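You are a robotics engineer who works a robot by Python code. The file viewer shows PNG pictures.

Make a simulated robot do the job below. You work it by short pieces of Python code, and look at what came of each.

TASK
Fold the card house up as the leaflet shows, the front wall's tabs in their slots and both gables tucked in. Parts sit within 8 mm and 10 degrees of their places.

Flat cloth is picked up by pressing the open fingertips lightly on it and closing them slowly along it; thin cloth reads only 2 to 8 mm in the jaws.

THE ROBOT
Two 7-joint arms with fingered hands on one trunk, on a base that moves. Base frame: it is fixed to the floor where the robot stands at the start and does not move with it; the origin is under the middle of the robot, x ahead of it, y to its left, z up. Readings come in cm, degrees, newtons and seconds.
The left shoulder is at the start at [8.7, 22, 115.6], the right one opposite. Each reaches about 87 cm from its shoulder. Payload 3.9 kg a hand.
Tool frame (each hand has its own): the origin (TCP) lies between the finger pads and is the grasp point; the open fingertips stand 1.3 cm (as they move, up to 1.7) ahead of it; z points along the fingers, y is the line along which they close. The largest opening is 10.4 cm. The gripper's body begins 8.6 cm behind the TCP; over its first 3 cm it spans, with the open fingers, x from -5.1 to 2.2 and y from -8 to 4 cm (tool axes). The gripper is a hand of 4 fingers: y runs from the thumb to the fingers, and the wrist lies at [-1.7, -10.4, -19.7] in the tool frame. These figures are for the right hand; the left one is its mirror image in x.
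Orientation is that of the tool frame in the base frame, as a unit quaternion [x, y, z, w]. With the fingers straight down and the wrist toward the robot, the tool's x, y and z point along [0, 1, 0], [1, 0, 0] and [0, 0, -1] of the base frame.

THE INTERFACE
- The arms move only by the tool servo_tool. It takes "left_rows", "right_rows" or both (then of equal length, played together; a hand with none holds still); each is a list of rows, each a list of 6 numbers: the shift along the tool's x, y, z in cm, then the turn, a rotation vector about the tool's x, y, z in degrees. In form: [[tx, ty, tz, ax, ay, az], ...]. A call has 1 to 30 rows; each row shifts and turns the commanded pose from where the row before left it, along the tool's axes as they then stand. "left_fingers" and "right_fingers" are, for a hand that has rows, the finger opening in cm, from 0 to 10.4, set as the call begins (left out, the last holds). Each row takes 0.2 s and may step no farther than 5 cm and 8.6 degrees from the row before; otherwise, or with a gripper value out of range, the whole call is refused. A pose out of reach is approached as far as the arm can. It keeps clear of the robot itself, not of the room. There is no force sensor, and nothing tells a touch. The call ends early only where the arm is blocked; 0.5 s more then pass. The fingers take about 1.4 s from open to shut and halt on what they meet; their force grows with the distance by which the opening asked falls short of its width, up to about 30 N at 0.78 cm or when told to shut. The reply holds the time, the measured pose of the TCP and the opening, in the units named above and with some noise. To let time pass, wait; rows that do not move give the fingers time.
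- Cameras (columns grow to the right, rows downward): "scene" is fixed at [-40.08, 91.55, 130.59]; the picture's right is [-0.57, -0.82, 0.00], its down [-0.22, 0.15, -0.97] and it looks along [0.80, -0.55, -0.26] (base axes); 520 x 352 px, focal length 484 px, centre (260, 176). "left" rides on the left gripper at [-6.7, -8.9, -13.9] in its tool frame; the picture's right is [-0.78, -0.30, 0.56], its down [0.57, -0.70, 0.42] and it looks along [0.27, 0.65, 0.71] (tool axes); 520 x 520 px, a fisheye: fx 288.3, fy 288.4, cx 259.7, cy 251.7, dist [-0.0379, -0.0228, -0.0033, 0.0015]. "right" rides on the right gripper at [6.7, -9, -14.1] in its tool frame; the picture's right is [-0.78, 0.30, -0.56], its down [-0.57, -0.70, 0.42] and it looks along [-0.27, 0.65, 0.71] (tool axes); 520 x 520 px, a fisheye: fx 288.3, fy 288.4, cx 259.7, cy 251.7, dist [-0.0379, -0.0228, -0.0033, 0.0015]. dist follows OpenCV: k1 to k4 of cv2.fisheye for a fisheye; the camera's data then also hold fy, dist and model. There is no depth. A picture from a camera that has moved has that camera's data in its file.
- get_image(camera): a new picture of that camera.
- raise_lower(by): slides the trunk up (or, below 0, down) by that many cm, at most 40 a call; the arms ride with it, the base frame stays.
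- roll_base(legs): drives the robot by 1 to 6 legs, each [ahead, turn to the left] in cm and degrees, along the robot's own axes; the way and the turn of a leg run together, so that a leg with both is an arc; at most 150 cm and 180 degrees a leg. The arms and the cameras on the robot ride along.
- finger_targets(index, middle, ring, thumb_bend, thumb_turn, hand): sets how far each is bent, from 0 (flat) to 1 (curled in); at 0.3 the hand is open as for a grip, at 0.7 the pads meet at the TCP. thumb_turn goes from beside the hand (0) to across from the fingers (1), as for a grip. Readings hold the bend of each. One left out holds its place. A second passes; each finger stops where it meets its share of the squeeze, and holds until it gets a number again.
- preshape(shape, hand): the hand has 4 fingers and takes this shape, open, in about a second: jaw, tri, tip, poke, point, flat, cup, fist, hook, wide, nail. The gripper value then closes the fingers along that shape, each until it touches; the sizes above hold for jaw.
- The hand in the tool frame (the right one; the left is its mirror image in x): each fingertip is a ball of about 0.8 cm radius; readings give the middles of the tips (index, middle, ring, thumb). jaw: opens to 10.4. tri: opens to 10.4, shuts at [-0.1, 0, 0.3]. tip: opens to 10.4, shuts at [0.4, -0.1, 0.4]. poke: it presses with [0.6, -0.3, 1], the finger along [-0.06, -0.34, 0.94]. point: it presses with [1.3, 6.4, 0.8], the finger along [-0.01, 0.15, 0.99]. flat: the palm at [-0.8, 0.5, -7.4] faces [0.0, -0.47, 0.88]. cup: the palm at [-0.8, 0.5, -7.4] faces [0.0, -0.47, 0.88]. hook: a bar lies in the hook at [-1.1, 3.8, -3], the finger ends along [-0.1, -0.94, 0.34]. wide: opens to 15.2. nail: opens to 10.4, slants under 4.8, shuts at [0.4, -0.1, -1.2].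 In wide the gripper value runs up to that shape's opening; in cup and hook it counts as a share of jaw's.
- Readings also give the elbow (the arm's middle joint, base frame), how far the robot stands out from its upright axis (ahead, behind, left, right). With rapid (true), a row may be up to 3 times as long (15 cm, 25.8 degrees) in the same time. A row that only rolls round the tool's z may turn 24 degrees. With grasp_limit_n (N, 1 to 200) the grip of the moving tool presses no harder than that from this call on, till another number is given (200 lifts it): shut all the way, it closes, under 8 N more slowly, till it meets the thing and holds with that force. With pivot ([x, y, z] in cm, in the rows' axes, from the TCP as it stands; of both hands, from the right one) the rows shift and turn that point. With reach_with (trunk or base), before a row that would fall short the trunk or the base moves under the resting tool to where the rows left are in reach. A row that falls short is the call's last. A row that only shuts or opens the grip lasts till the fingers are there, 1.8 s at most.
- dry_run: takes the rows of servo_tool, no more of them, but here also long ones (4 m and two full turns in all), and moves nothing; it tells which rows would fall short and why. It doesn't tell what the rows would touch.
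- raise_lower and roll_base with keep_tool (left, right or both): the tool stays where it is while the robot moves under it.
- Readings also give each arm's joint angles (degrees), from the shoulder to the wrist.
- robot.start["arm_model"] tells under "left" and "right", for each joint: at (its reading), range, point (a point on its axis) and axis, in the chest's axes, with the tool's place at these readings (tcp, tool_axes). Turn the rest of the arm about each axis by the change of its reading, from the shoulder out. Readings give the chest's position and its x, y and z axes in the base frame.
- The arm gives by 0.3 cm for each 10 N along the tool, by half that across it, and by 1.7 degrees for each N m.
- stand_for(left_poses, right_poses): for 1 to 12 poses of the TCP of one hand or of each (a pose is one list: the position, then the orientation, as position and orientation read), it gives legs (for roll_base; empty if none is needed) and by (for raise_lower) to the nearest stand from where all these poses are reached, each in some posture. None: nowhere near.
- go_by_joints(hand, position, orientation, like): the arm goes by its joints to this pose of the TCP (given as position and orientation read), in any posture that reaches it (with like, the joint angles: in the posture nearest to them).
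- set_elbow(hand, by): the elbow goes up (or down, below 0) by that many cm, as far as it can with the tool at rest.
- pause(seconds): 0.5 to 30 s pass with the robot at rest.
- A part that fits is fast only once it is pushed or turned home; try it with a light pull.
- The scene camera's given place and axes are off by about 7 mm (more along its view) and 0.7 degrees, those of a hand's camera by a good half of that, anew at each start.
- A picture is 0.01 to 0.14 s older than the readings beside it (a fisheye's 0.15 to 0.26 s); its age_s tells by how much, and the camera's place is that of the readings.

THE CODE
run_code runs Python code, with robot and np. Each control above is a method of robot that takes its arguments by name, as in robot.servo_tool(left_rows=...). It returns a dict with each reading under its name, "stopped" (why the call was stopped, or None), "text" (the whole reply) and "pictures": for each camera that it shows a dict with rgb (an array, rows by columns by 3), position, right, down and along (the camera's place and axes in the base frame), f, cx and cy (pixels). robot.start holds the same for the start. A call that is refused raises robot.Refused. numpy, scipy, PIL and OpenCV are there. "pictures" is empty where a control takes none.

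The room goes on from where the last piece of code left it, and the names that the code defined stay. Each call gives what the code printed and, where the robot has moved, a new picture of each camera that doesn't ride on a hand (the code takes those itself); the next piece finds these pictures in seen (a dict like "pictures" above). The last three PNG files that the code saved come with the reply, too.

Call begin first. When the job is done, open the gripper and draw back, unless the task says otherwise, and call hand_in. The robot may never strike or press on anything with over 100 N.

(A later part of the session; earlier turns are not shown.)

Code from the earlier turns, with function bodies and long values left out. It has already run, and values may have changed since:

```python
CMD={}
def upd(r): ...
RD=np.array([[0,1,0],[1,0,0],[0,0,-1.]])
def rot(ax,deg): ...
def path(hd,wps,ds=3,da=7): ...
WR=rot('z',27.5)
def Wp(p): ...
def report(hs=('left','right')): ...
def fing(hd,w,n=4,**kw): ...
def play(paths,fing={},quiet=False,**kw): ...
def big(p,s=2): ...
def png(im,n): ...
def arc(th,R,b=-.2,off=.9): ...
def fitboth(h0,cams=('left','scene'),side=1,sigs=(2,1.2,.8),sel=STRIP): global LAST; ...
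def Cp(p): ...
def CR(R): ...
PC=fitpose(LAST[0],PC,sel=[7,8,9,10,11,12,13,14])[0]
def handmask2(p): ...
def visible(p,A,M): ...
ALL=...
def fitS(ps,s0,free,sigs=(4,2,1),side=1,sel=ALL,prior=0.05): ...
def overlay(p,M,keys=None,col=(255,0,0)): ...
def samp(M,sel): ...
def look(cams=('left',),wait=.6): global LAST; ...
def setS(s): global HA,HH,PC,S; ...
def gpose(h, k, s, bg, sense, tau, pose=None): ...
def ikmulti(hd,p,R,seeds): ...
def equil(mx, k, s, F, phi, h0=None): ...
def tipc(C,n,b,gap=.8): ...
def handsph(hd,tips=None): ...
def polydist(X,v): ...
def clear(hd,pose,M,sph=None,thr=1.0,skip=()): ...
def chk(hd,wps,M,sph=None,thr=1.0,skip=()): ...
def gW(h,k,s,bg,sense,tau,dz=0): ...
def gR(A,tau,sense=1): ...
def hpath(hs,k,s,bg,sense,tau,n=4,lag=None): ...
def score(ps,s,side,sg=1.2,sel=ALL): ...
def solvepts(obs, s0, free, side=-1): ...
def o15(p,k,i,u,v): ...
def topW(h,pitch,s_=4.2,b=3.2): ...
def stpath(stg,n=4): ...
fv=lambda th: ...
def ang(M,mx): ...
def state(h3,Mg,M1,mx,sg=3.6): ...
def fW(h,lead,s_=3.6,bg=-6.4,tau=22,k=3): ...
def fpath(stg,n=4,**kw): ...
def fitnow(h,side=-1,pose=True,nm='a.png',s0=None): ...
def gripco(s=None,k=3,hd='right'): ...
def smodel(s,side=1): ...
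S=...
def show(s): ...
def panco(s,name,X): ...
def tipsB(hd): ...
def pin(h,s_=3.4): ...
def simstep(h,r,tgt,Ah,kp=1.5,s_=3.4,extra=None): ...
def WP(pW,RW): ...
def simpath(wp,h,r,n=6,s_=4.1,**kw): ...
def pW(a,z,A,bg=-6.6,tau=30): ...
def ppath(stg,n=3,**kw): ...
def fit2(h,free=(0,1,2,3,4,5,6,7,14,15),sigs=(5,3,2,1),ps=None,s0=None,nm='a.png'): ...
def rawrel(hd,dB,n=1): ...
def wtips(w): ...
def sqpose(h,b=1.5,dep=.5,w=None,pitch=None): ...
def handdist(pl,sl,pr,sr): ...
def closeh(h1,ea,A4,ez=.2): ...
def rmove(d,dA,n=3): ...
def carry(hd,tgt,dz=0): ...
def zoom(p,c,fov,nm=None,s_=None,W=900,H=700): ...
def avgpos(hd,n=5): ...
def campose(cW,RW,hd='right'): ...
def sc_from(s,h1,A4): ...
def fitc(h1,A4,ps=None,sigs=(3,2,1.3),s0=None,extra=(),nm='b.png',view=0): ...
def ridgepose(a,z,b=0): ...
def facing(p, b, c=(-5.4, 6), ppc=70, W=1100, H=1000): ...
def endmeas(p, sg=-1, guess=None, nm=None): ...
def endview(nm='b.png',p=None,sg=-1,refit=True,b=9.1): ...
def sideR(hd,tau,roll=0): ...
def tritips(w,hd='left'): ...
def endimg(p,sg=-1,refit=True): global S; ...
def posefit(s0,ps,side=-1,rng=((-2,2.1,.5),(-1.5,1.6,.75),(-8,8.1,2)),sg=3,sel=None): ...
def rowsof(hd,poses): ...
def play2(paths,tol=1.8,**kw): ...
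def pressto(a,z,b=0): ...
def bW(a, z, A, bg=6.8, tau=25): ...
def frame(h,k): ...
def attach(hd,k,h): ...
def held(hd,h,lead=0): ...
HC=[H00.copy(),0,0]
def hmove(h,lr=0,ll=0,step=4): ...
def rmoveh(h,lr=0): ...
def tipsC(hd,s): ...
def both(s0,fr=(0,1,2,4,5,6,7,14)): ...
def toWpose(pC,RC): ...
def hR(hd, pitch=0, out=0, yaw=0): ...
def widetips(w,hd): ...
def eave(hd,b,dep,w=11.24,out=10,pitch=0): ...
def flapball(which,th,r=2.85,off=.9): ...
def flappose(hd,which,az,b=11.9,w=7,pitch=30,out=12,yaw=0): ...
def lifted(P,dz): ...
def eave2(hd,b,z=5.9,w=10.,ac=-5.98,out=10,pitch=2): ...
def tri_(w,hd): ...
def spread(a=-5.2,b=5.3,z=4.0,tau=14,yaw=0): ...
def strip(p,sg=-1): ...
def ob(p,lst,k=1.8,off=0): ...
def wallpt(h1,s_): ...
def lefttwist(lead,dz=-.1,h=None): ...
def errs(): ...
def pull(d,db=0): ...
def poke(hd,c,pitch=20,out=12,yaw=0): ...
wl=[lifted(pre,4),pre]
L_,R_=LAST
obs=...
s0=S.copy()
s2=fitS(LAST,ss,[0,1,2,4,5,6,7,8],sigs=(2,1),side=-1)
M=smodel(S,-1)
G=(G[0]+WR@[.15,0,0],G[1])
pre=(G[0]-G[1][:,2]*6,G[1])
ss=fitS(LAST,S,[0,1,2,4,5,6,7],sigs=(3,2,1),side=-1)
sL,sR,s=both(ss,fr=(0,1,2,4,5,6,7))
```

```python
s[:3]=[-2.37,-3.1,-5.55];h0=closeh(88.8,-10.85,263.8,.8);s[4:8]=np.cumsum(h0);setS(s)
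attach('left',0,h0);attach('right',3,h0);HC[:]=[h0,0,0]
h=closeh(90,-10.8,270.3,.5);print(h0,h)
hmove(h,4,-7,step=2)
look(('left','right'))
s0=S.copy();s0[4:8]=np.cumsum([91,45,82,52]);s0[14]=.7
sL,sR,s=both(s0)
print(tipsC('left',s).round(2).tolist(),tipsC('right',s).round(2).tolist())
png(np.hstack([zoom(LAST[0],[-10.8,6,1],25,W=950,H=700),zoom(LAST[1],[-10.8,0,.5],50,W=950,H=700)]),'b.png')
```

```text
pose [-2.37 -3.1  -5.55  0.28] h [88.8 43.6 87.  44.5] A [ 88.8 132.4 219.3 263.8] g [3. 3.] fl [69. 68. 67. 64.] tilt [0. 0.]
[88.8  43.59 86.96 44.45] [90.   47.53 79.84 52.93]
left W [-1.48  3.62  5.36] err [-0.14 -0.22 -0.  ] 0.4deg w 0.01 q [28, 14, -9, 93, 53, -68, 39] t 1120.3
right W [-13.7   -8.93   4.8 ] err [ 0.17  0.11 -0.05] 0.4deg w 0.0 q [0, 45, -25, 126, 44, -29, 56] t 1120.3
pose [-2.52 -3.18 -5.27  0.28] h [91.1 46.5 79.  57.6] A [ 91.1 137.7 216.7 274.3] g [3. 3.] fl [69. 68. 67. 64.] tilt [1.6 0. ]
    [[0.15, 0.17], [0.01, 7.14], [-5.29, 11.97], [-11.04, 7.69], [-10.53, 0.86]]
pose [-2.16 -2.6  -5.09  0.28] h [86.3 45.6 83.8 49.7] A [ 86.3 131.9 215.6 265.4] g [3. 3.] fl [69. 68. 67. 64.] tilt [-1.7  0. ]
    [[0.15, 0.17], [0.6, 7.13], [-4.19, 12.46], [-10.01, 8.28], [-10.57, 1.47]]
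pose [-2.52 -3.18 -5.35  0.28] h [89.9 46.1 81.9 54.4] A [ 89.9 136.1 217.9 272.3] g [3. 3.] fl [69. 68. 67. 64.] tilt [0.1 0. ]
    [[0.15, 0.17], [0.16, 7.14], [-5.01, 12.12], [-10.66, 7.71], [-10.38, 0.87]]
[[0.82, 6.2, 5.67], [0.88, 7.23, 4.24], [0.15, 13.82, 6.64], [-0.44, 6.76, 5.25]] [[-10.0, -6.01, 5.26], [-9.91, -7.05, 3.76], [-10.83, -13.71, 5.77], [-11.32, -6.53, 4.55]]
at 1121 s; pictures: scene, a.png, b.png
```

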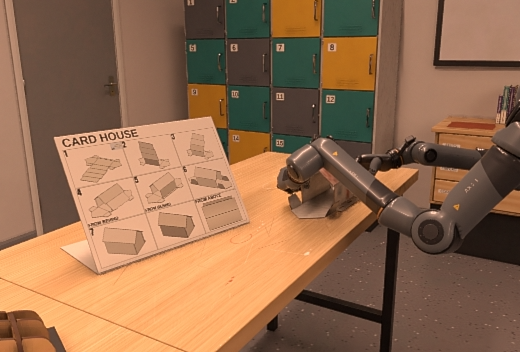

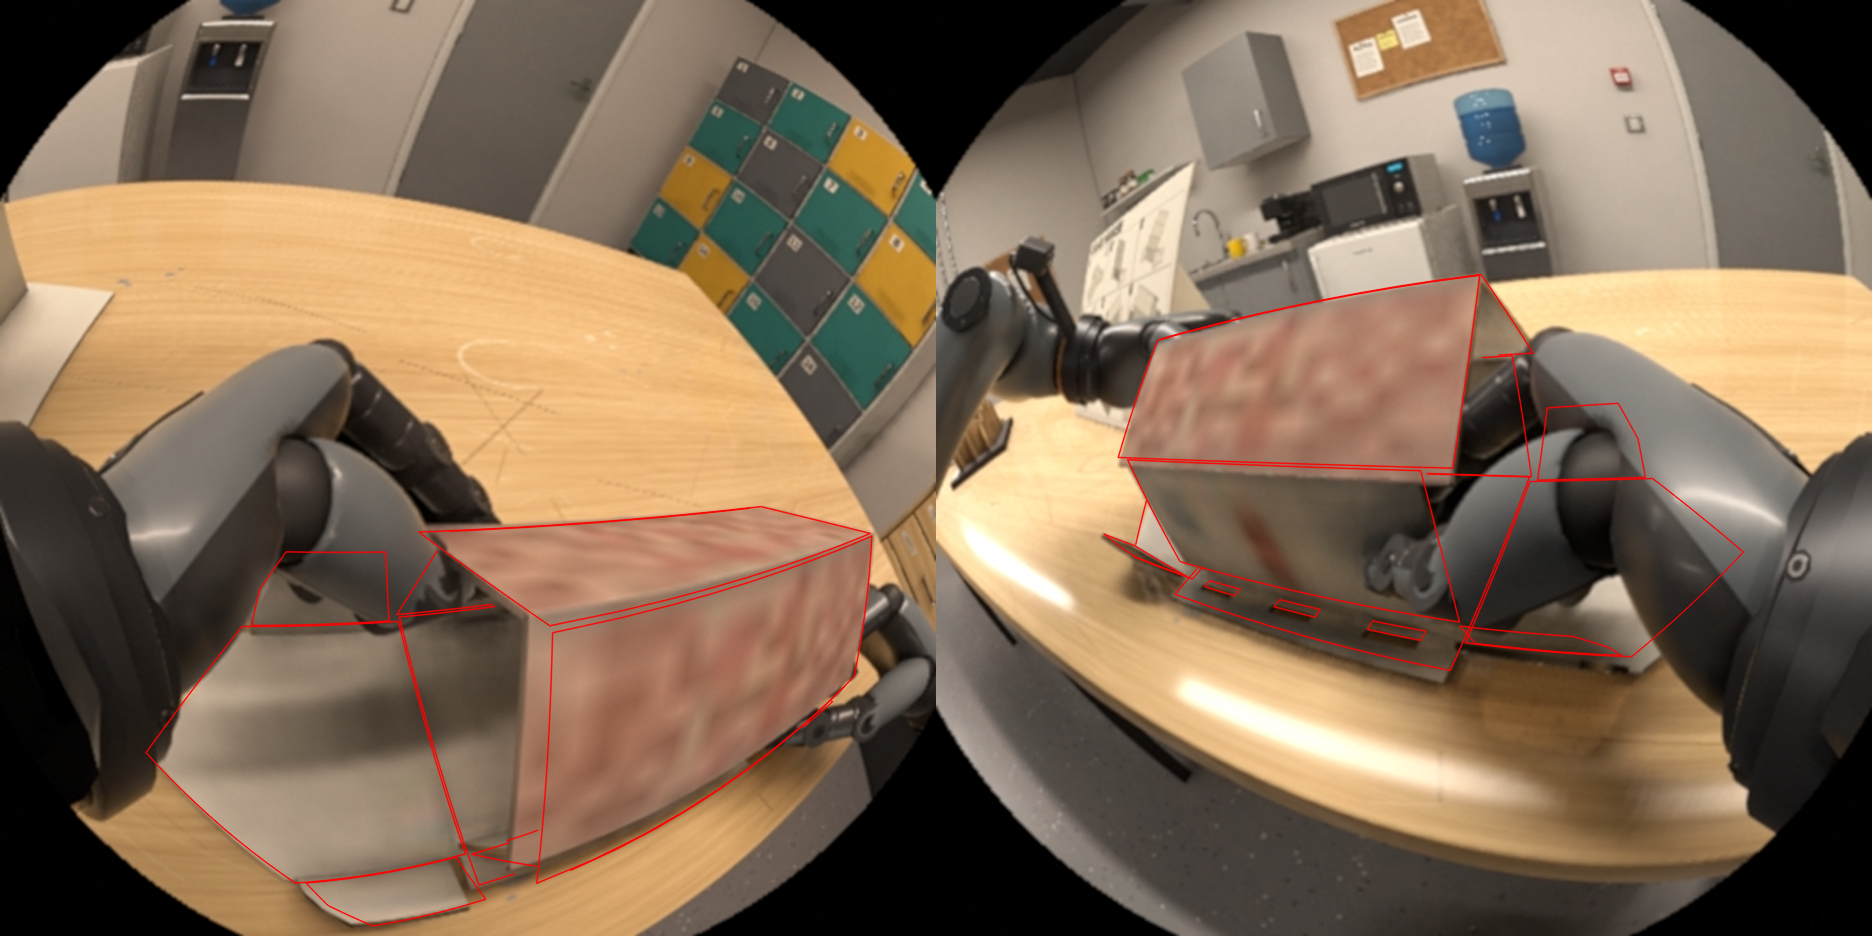

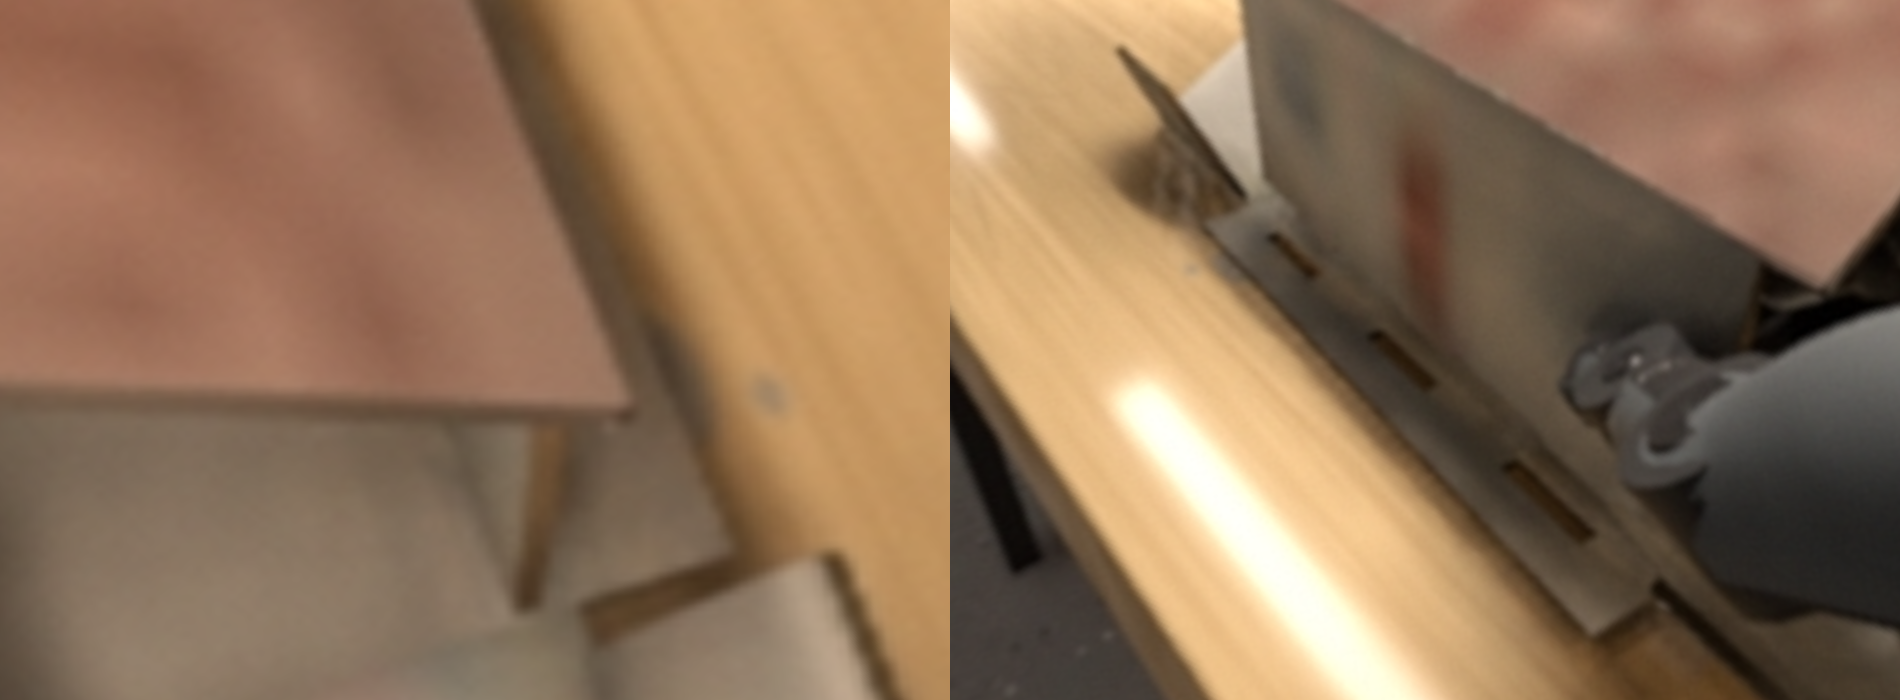

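```python
L_,R_=LAST
obs=ob(R_,[('roof2',3,1481,275),('roof2',2,1452,485),('roof2',1,1121,464),('roof2',0,1158,339),('roof1',3,1533,352),('floor',2,1443,681),('floor',3,1174,601),('front',1,1183,562)],off=936)
obs+=ob(L_,[('roof1',0,421,532),('roof2',0,526,614),('roof2',1,515,864),('roof2',2,857,672),('roof2',3,873,534),('roof1',3,762,506),('gableL',3,300,882)])
ss=solvepts(obs,s,[0,1,2,4,5,6,7]);show(ss);print(pin(np.diff(np.r_[0,ss[4:8]])))
rmove([-.45,0,-.1],0)
look(('left','right'))
s0=ss.copy();s0[4:8]+=[0,2,-1,0]
sL,sR,s=both(s0,fr=(0,1,2,4,5,6,7))
print(tipsC('left',s).round(2).tolist(),tipsC('right',s).round(2).tolist())
png(np.hstack([zoom(LAST[0],[-10.8,6,1],25,W=950,H=700),zoom(LAST[1],[-10.8,0,.5],50,W=950,H=700)]),'b.png')
```

```text
rms 2.71
pose [-2.83 -2.99 -6.21  0.28] h [87.7 45.4 86.4 50. ] A [ 87.7 133.2 219.6 269.5] g [3. 3.] fl [69. 68. 67. 64.] tilt [0.1 0. ]
(array([-10.03,   4.38]), np.float64(269.541107601596), array([-10.06,   0.67]))
right W [-14.32  -8.81   4.79] err [0.01 0.19 0.04] 0.6deg w 0.0 q [-1, 45, -24, 127, 44, -29, 56] t 1121.7
pose [-3.09 -3.33 -8.13  0.28] h [88.4 49.9 80.8 55.3] A [ 88.4 138.3 219.1 274.4] g [3. 3.] fl [69. 68. 67. 64.] tilt [0.1 0. ]
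    [[0.15, 0.17], [0.35, 7.14], [-5.01, 11.91], [-10.57, 7.39], [-10.05, 0.57]]
pose [-2.92 -3.36 -6.93  0.28] h [88.3 47.4 81.5 52.3] A [ 88.3 135.7 217.2 269.5] g [3. 3.] fl [69. 68. 67. 64.] tilt [0.1 0. ]
    [[0.15, 0.17], [0.35, 7.14], [-4.78, 12.14], [-10.49, 7.81], [-10.56, 0.97]]
pose [-2.93 -3.35 -6.9   0.28] h [88.8 46.7 81.7 52.2] A [ 88.8 135.5 217.2 269.5] g [3. 3.] fl [69. 68. 67. 64.] tilt [0.1 0. ]
    [[0.15, 0.17], [0.3, 7.14], [-4.82, 12.16], [-10.52, 7.82], [-10.58, 0.98]]
[[0.88, 6.31, 5.71], [0.91, 7.34, 4.28], [-0.01, 13.91, 6.67], [-0.4, 6.83, 5.29]] [[-9.98, -5.97, 5.27], [-9.94, -7.04, 3.78], [-10.68, -13.74, 5.77], [-11.37, -6.56, 4.58]]
at 1122 s; pictures: scene, a.png, b.png
```

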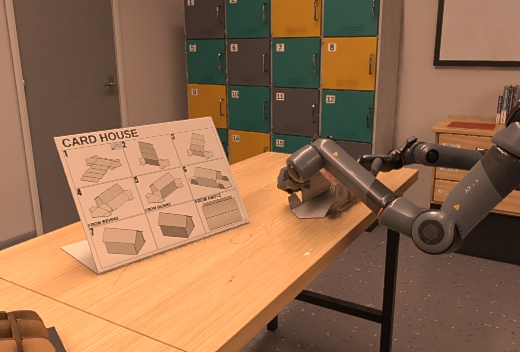

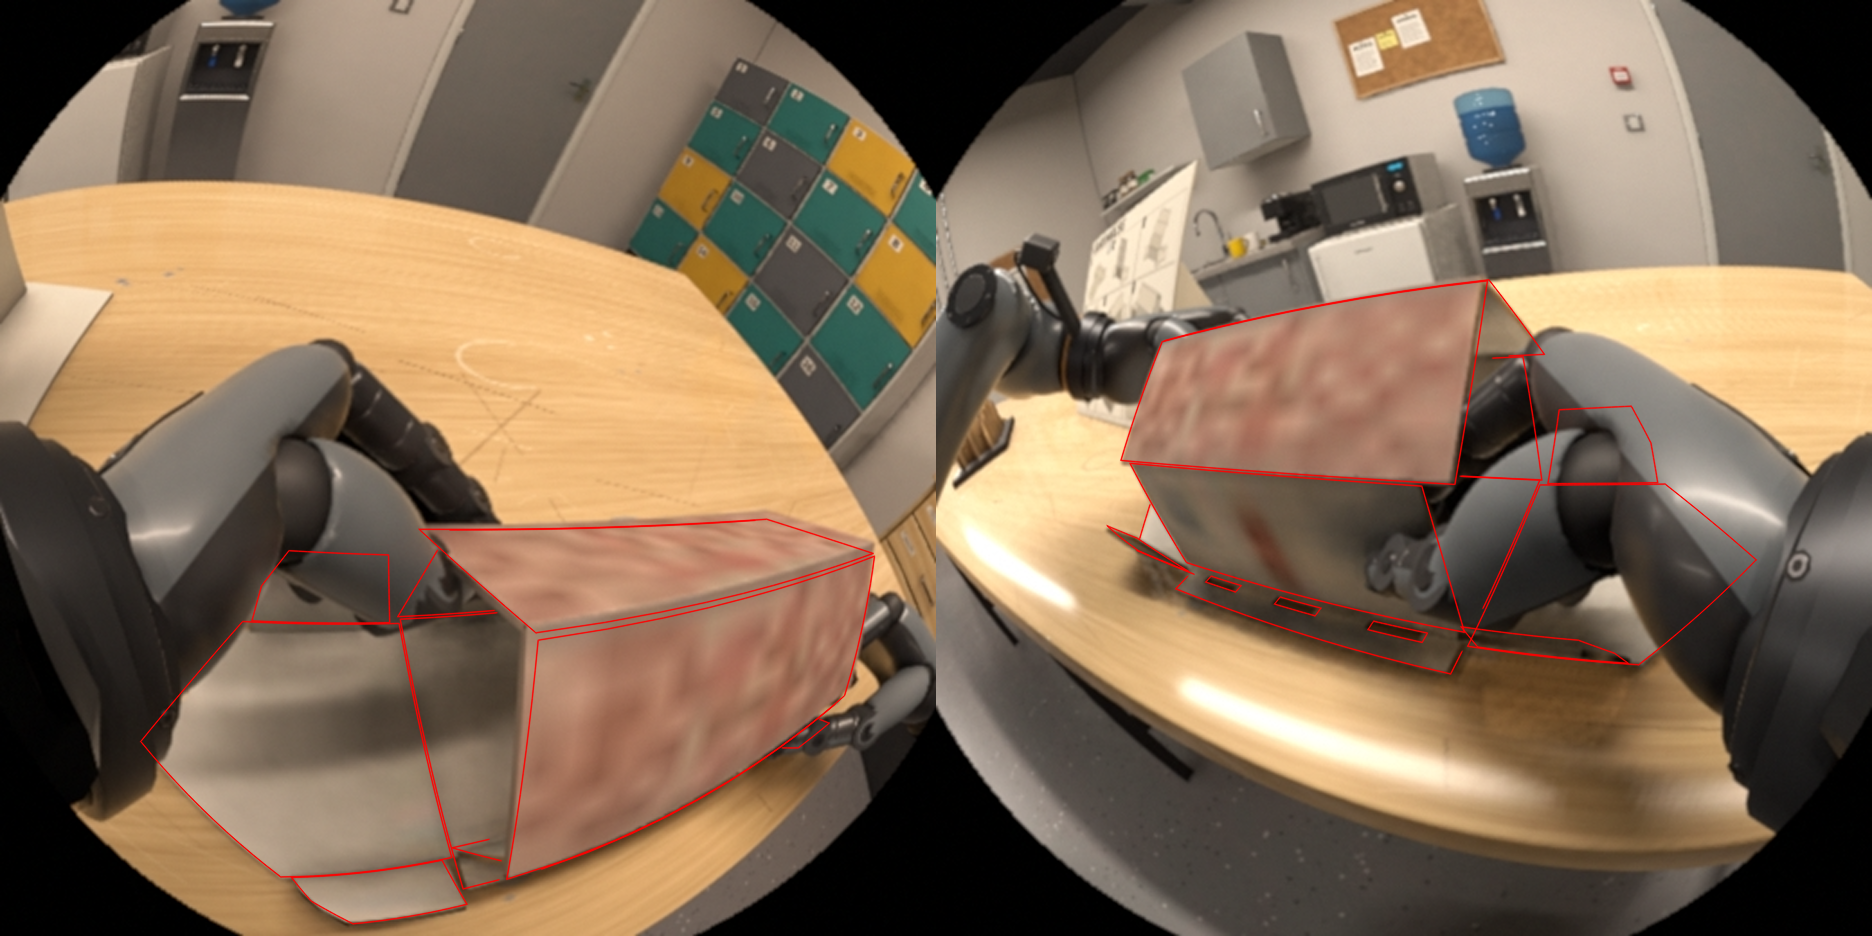

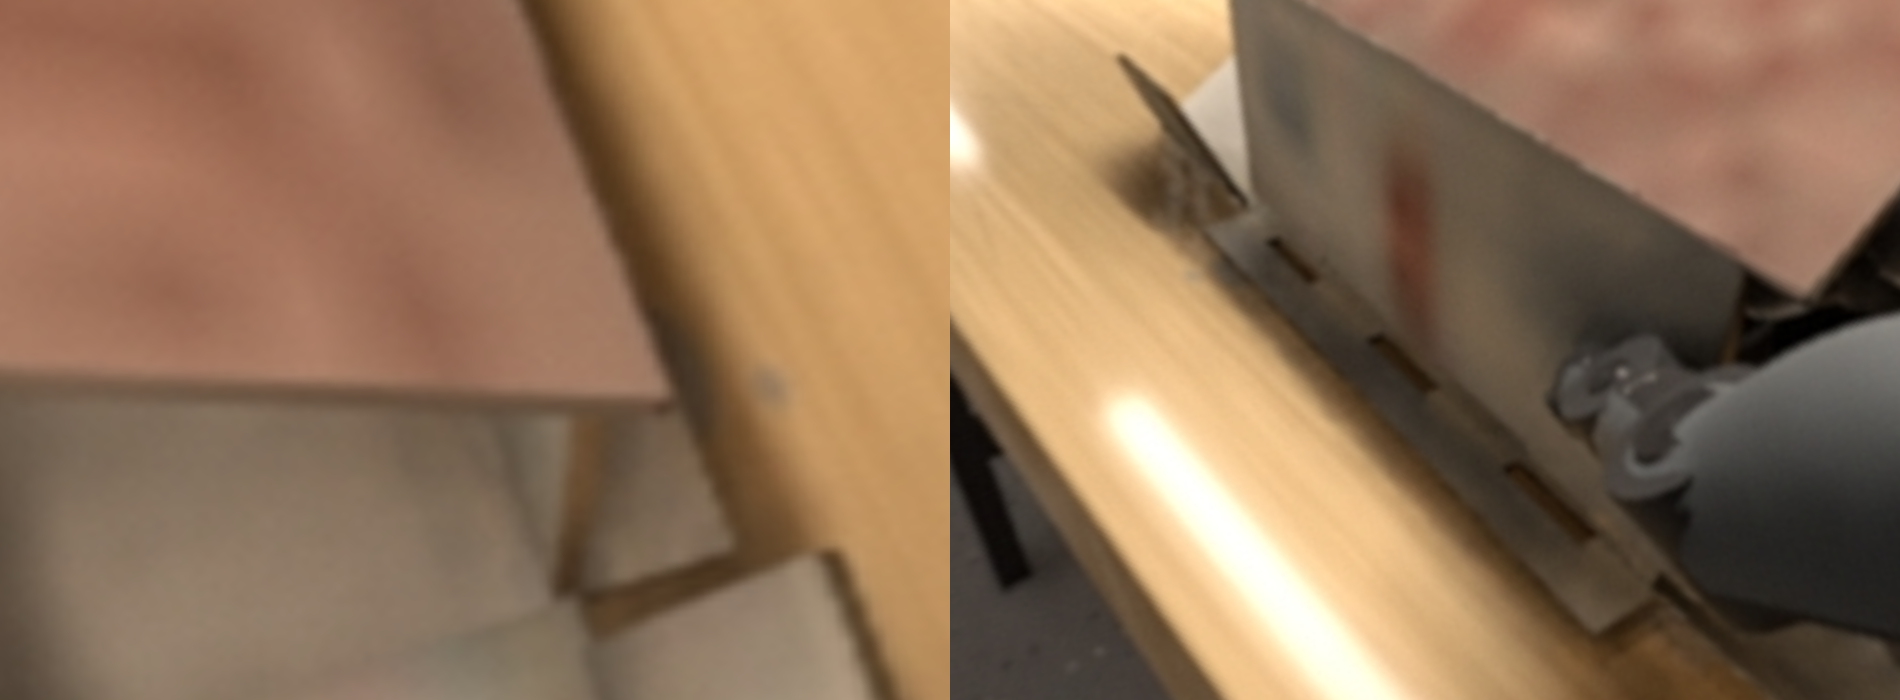

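```python
setS(s)
def lmove(d,dA):
    p,R=CMD['left'];c=p+R[:,2]*.33;ax=WR@CR(np.eye(3));R2=rot(ax[:,1],-dA)@R
    play({'left':path('left',[(c+ax@np.array(d,float)-R2[:,2]*.33,R2)],ds=.4,da=2)})
lmove([0,0,0],2)
rmove([-.3,0,-.2],0)
look(('left','right'))
s0=s.copy();s0[4:8]=np.cumsum([89.5,48.5,80.5,51.5])
sL,sR,s=both(s0,fr=(0,1,2,4,5,6,7))
print(tipsC('left',s).round(2).tolist(),tipsC('right',s).round(2).tolist())
png(np.hstack([zoom(LAST[0],[-10.8,6,1],25,W=950,H=700),zoom(LAST[1],[-10.8,0,.5],50,W=950,H=700)]),'b.png')
```

```text
pose [-2.93 -3.35 -6.9   0.28] h [88.8 46.7 81.7 52.2] A [ 88.8 135.5 217.2 269.5] g [3. 3.] fl [69. 68. 67. 64.] tilt [0.1 0. ]
left W [-1.61  3.59  5.5 ] err [-0.27 -0.25  0.14] 0.5deg w 0.01 q [27, 14, -9, 94, 53, -67, 38] t 1123.0
right W [-14.57  -8.86   4.71] err [0.05 0.1  0.16] 0.6deg w 0.0 q [-2, 45, -24, 127, 43, -29, 56] t 1123.6
pose [-3.   -3.26 -7.76  0.28] h [89.1 51.2 74.5 57.6] A [ 89.1 140.3 214.8 272.4] g [3. 3.] fl [69. 68. 67. 64.] tilt [0.1 0. ]
    [[0.15, 0.17], [0.26, 7.14], [-5.26, 11.72], [-11.14, 7.63], [-10.86, 0.8]]
pose [-2.86 -3.23 -7.39  0.28] h [86.6 49.5 78.5 50.8] A [ 86.6 136.1 214.5 265.4] g [3. 3.] fl [69. 68. 67. 64.] tilt [0.1 0. ]
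    [[0.15, 0.17], [0.57, 7.13], [-4.59, 12.1], [-10.5, 8.04], [-11.05, 1.22]]
pose [-2.87 -3.36 -6.74  0.28] h [91.5 45.2 82.4 52.2] A [ 91.5 136.7 219.1 271.3] g [3. 3.] fl [69. 68. 67. 64.] tilt [0.1 0. ]
    [[0.15, 0.17], [-0.04, 7.14], [-5.26, 12.05], [-10.82, 7.53], [-10.67, 0.69]]
[[0.83, 6.39, 5.74], [0.9, 7.41, 4.32], [-0.05, 13.99, 6.68], [-0.5, 6.9, 5.43]] [[-10.3, -6.03, 5.19], [-10.27, -7.1, 3.7], [-11.03, -13.79, 5.68], [-11.7, -6.61, 4.5]]
at 1124 s; pictures: scene, a.png, b.png
```

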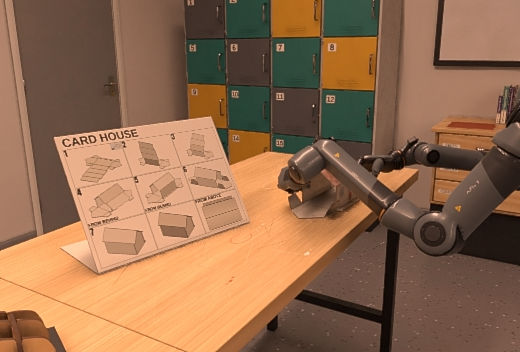

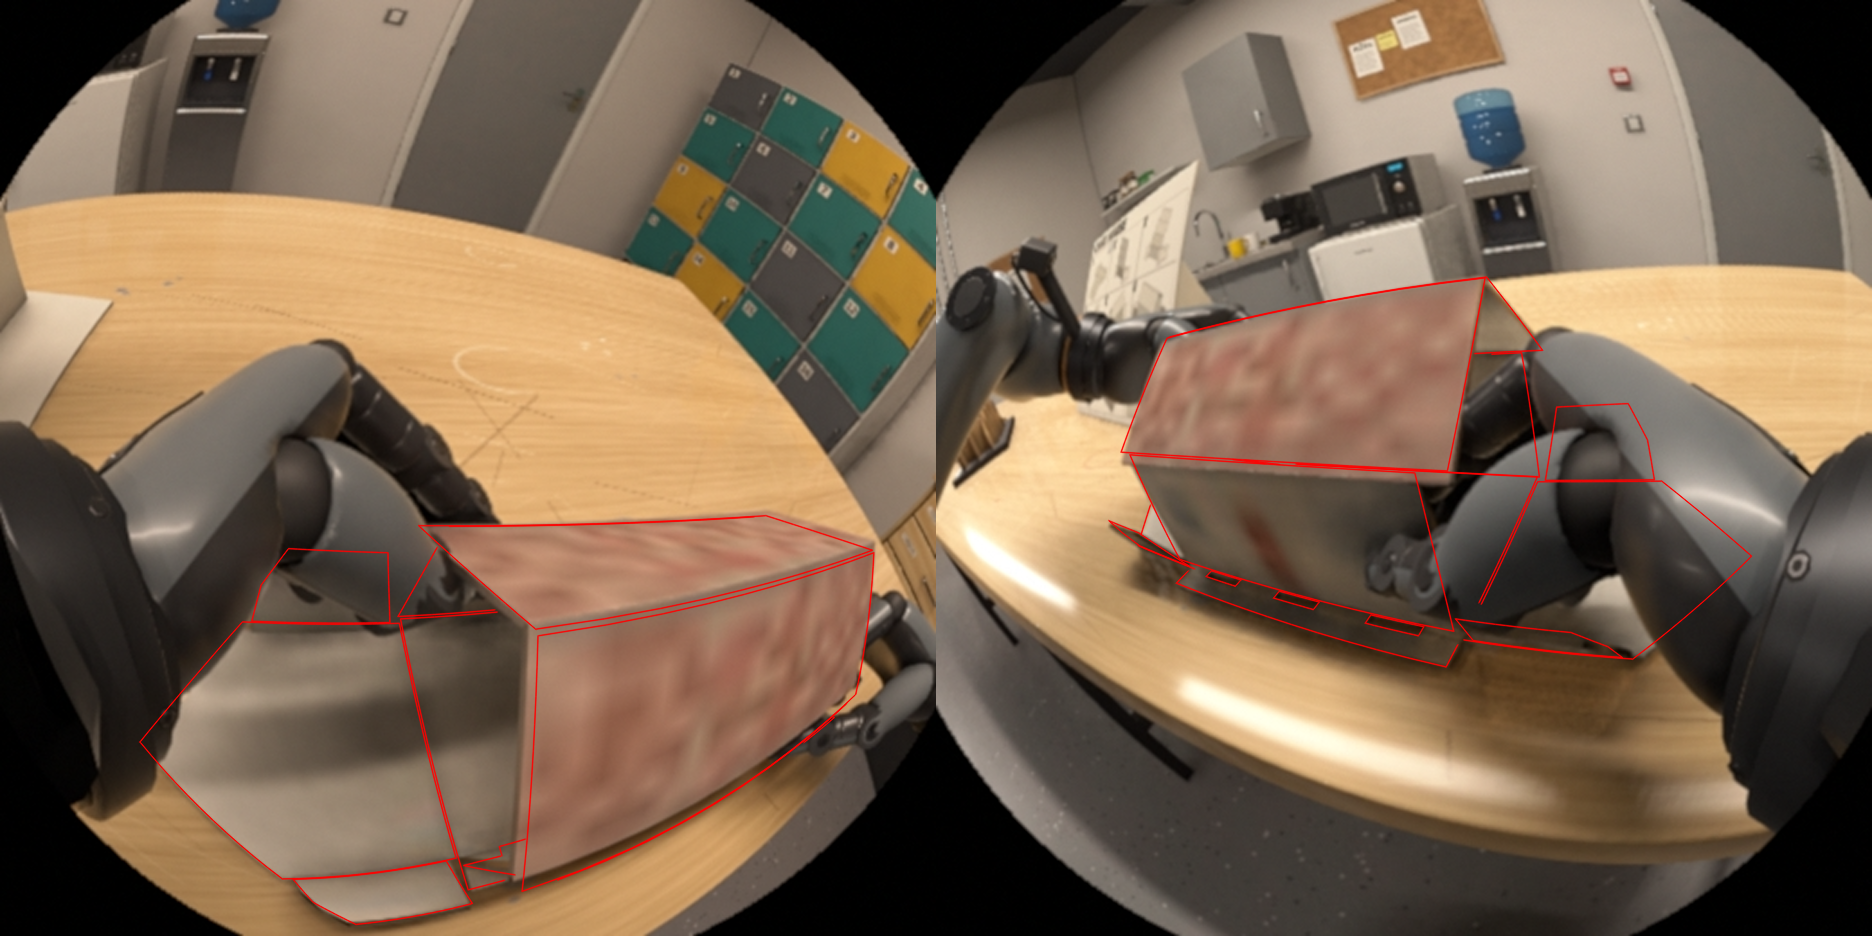

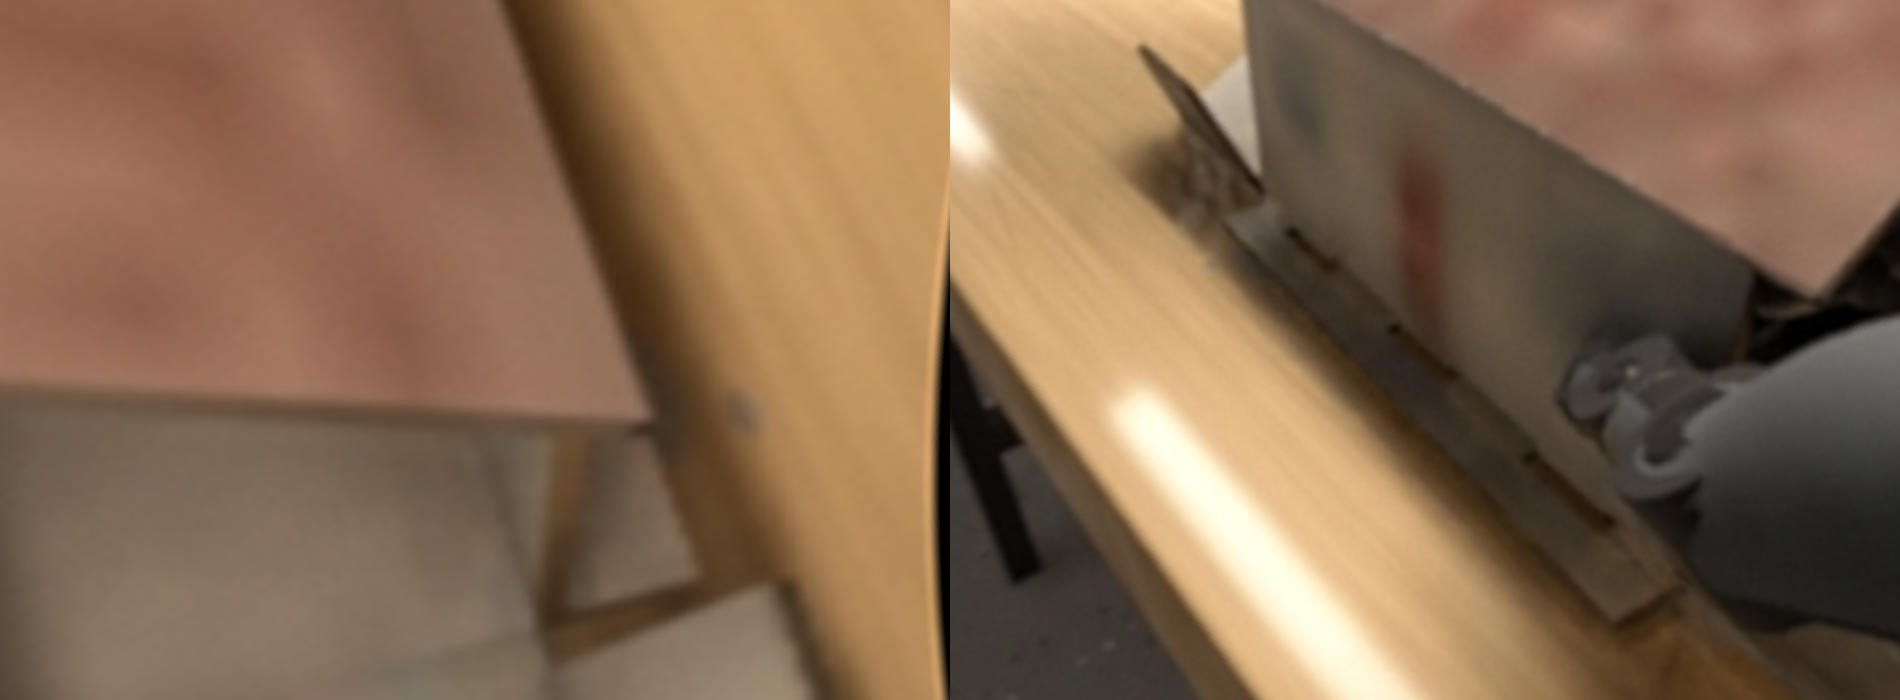

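```python
rmove([-.15,0,0],0)
for i in range(4):
    rmove([0,0,-.2],0)
    if errs()['right'][2]>.3: break
look(('left','right'))
s0=s.copy();s0[:3]=[-2.9,-3.3,-7.2];s0[4:8]=np.cumsum([90,50,80,50.5])
sL,sR,s=both(s0,fr=(0,1,2,4,5,6,7))
png(np.hstack([zoom(LAST[0],[-10.8,6,1],25,W=950,H=700),zoom(LAST[1],[-10.8,0,.5],50,W=950,H=700)]),'b.png')
```

```text
right W [-14.71  -8.78   4.61] err [0.06 0.17 0.06] 0.6deg w 0.0 q [-2, 45, -24, 128, 43, -29, 56] t 1124.7
right W [-14.6   -8.81   4.53] err [0.18 0.14 0.18] 0.7deg w 0.0 q [-2, 45, -25, 127, 43, -29, 56] t 1125.2
right W [-14.64  -8.82   4.18] err [0.14 0.13 0.03] 0.8deg w 0.0 q [-2, 45, -25, 127, 43, -28, 56] t 1125.8
right W [-14.65  -8.9    4.21] err [0.12 0.04 0.26] 0.8deg w 0.0 q [-2, 45, -25, 127, 43, -28, 56] t 1126.2
right W [-14.68  -8.8    4.01] err [0.09 0.14 0.26] 0.8deg w 0.0 q [-2, 45, -25, 127, 43, -28, 55] t 1126.6
pose [-3.   -3.24 -7.89  0.28] h [88.4 53.1 76.5 55.9] A [ 88.4 141.5 218.1 274. ] g [3. 3.] fl [69. 68. 67. 64.] tilt [0.1 0. ]
    [[0.15, 0.17], [0.34, 7.14], [-5.27, 11.6], [-10.92, 7.18], [-10.44, 0.35]]
pose [-2.8  -3.11 -6.94  0.28] h [86.7 54.3 74.3 54. ] A [ 86.7 141.  215.3 269.3] g [3. 3.] fl [69. 68. 67. 64.] tilt [0.1 0. ]
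    [[0.15, 0.17], [0.55, 7.13], [-5.02, 11.64], [-10.88, 7.5], [-10.97, 0.66]]
pose [-2.91 -3.22 -7.45  0.28] h [88.5 52.8 76.6 54.9] A [ 88.5 141.4 217.9 272.9] g [3. 3.] fl [69. 68. 67. 64.] tilt [0.1 0. ]
    [[0.15, 0.17], [0.33, 7.14], [-5.27, 11.62], [-10.93, 7.21], [-10.58, 0.37]]
at 1127 s; pictures: scene, a.png, b.png
```

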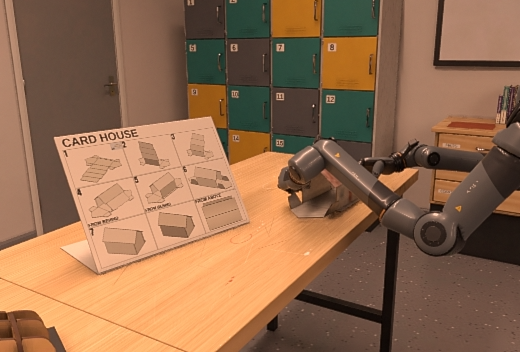

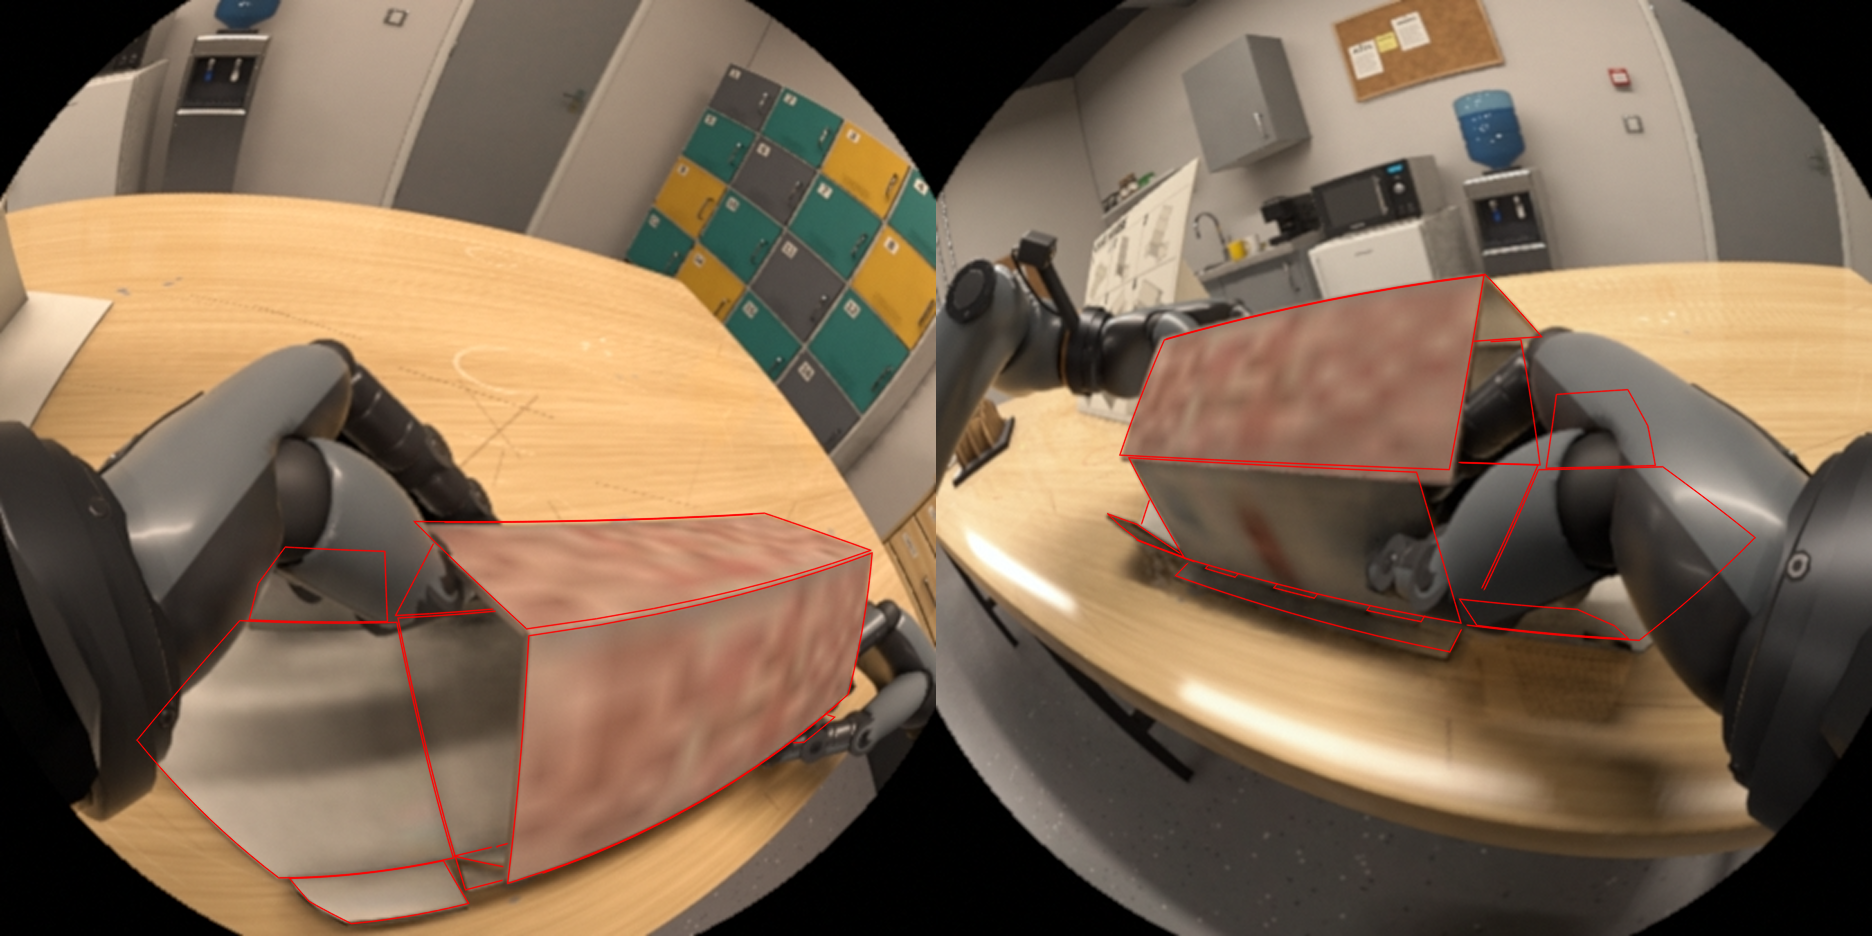

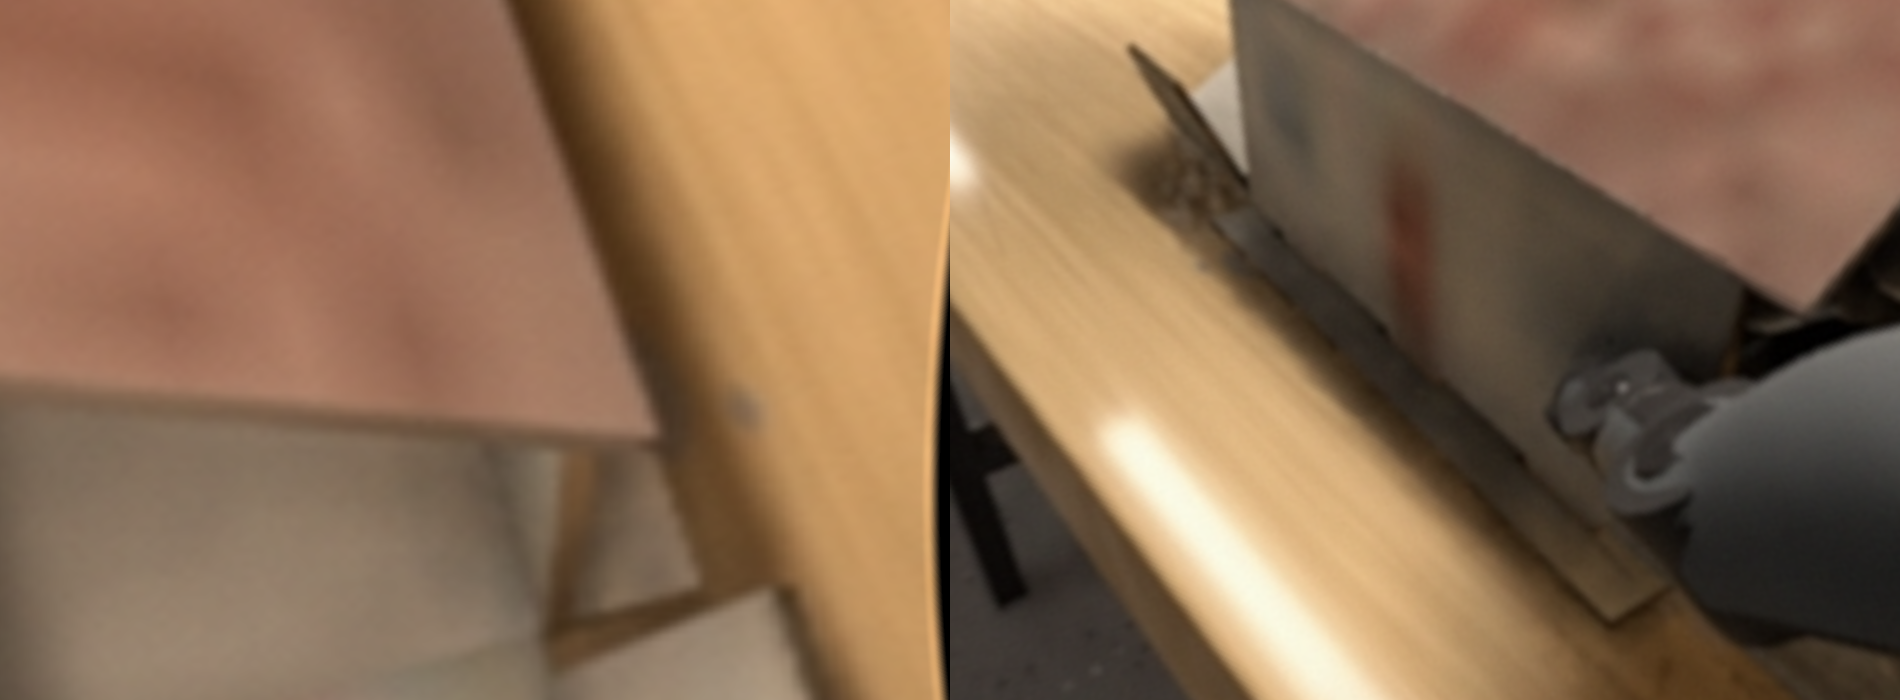

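```python
rmove([0,0,-.15],0);print(errs())
rmove([0,0,.3],0)
fing('right',3.2,6)
lmove([-.05,0,0],4)
s[14:]=0;s[4:8]=np.cumsum([89,52,78,52]);setS(s);M=smodel(S,-1)
p,R=CMD['right']
play({'right':path('right',[(p-R[:,2]*3+[0,0,.4],R),(p-R[:,2]*7+[0,0,2],R)],ds=1.5)})
V2=campose(Cp([-5.5,-28,13]),CR(rot('z',70)@rot('y',-28)@RD))
wr=[(CMD['right'][0]+WR@[0,-3,3],CMD['right'][1]),(Wp([-9,-23,12]),V2[1]),V2]
r=chk('right',wr,M,thr=1.5)
if not r or min(r.values())>.5:
    play({'right':path('right',wr)});look(('right','left'))
    ss=fitS(LAST,S,[0,1,2],sigs=(3,2,1),side=-1);setS(ss);endview('b.png',refit=False)
```

```text
right W [-14.67  -8.76   3.94] err [0.1  0.19 0.34] 0.8deg w 0.0 q [-2, 45, -25, 127, 43, -28, 55] t 1127.6
{'left': array([-0.31, -0.26,  0.04]), 'right': array([0.1 , 0.19, 0.34])}
right W [-14.52  -8.83   4.02] err [0.25 0.11 0.12] 0.7deg w 0.0 q [-2, 45, -25, 127, 43, -28, 55] t 1128.0
left W [-1.49  3.75  5.38] err [-0.08 -0.1   0.02] 0.2deg w 0.01 q [25, 14, -9, 96, 53, -64, 35] t 1131.3
pose [-2.91 -3.22 -7.45  0.28] h [89. 52. 78. 52.] A [ 89. 141. 219. 271.] g [3. 3.] fl [69. 68. 67. 64.] tilt [0. 0.]
right W [-15.61 -14.72   9.77] err [ 0.12 -0.05 -0.04] 0.2deg w 3.29 q [-6, 61, -13, 134, 60, -26, 55] t 1133.2
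clear {} ikerr 0.0 [ 35.  44. -16.  80. 100. -62. -55.]
right W [  0.78 -20.4    4.82] err [ 0.13  0.07 -0.04] 0.3deg w 3.29 q [36, 46, -19, 80, 104, -60, -56] t 1137.1
pose [ -3.28  -3.01 -10.02   0.28] h [89. 52. 78. 52.] A [ 89. 141. 219. 271.] g [3. 3.] fl [69. 68. 67. 64.] tilt [0. 0.]
at 1138 s; pictures: scene, b.png
```

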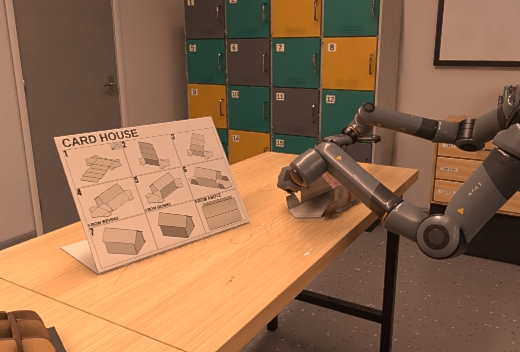

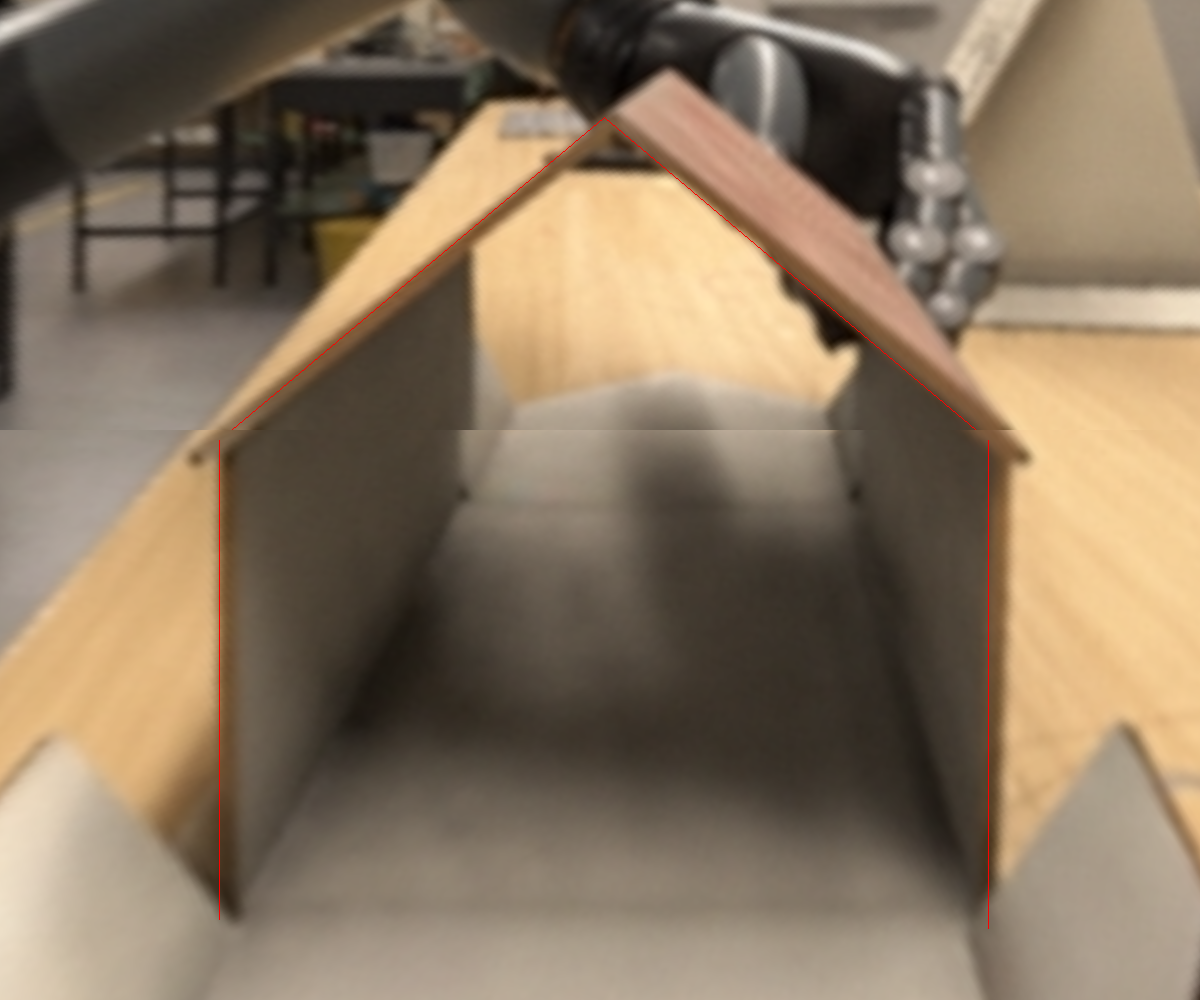

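```python
p,R=CMD['right'];play({'right':path('right',[(p+WR@[-4,-5,8],R)])})
tgt=[-1.8,-2.3,1]
P=[carry('left',PC[:3],.25),carry('left',tgt,.25),carry('left',tgt,0)]
play({'left':path('left',P,ds=.6,da=2)})
fing('left',3.2,6)
p,R=CMD['left']
play({'left':path('left',[(p-R[:,2]*5.5+[0,0,.4],R),(p-R[:,2]*7+[0,0,6],R)],ds=1.5)})
look(('left','right'))
s0=S.copy();s0[:3]=tgt
ss=fitS(LAST,s0,[0,1,2],sigs=(5,3,2,1),side=-1);show(ss)
ss=fitS(LAST,ss,[0,1,2,4,5,6,7,8,9,10,11,12,13],sigs=(2,1),side=-1);show(ss)
png(np.hstack([overlay(big(p,1.8),smodel(ss,-1)) for p in LAST]),'a.png')
```

```text
right W [ -3.16 -25.54  12.99] err [ 0.2  -0.06  0.13] 0.3deg w 3.29 q [31, 57, -10, 90, 109, -65, -49] t 1138.9
left W [-1.31  4.72  5.43] err [-0.04 -0.08  0.07] 0.3deg w 0.01 q [20, 13, -12, 102, 39, -58, 47] t 1140.9
left W [-1.86 10.43 15.49] err [-0.12 -0.09  0.13] 0.4deg w 3.21 q [26, 20, -3, 110, 47, -71, 52] t 1145.6
pose [-1.79 -2.3   0.29  0.28] h [89. 52. 78. 52.] A [ 89. 141. 219. 271.] g [3. 3.] fl [69. 68. 67. 64.] tilt [0. 0.]
pose [-1.76 -2.19  0.69  0.28] h [88.3 53.3 77.3 51.4] A [ 88.3 141.6 218.9 270.2] g [3. 1.] fl [74. 70. 70. 60.] tilt [0. 0.]
at 1146 s; pictures: scene, a.png
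```

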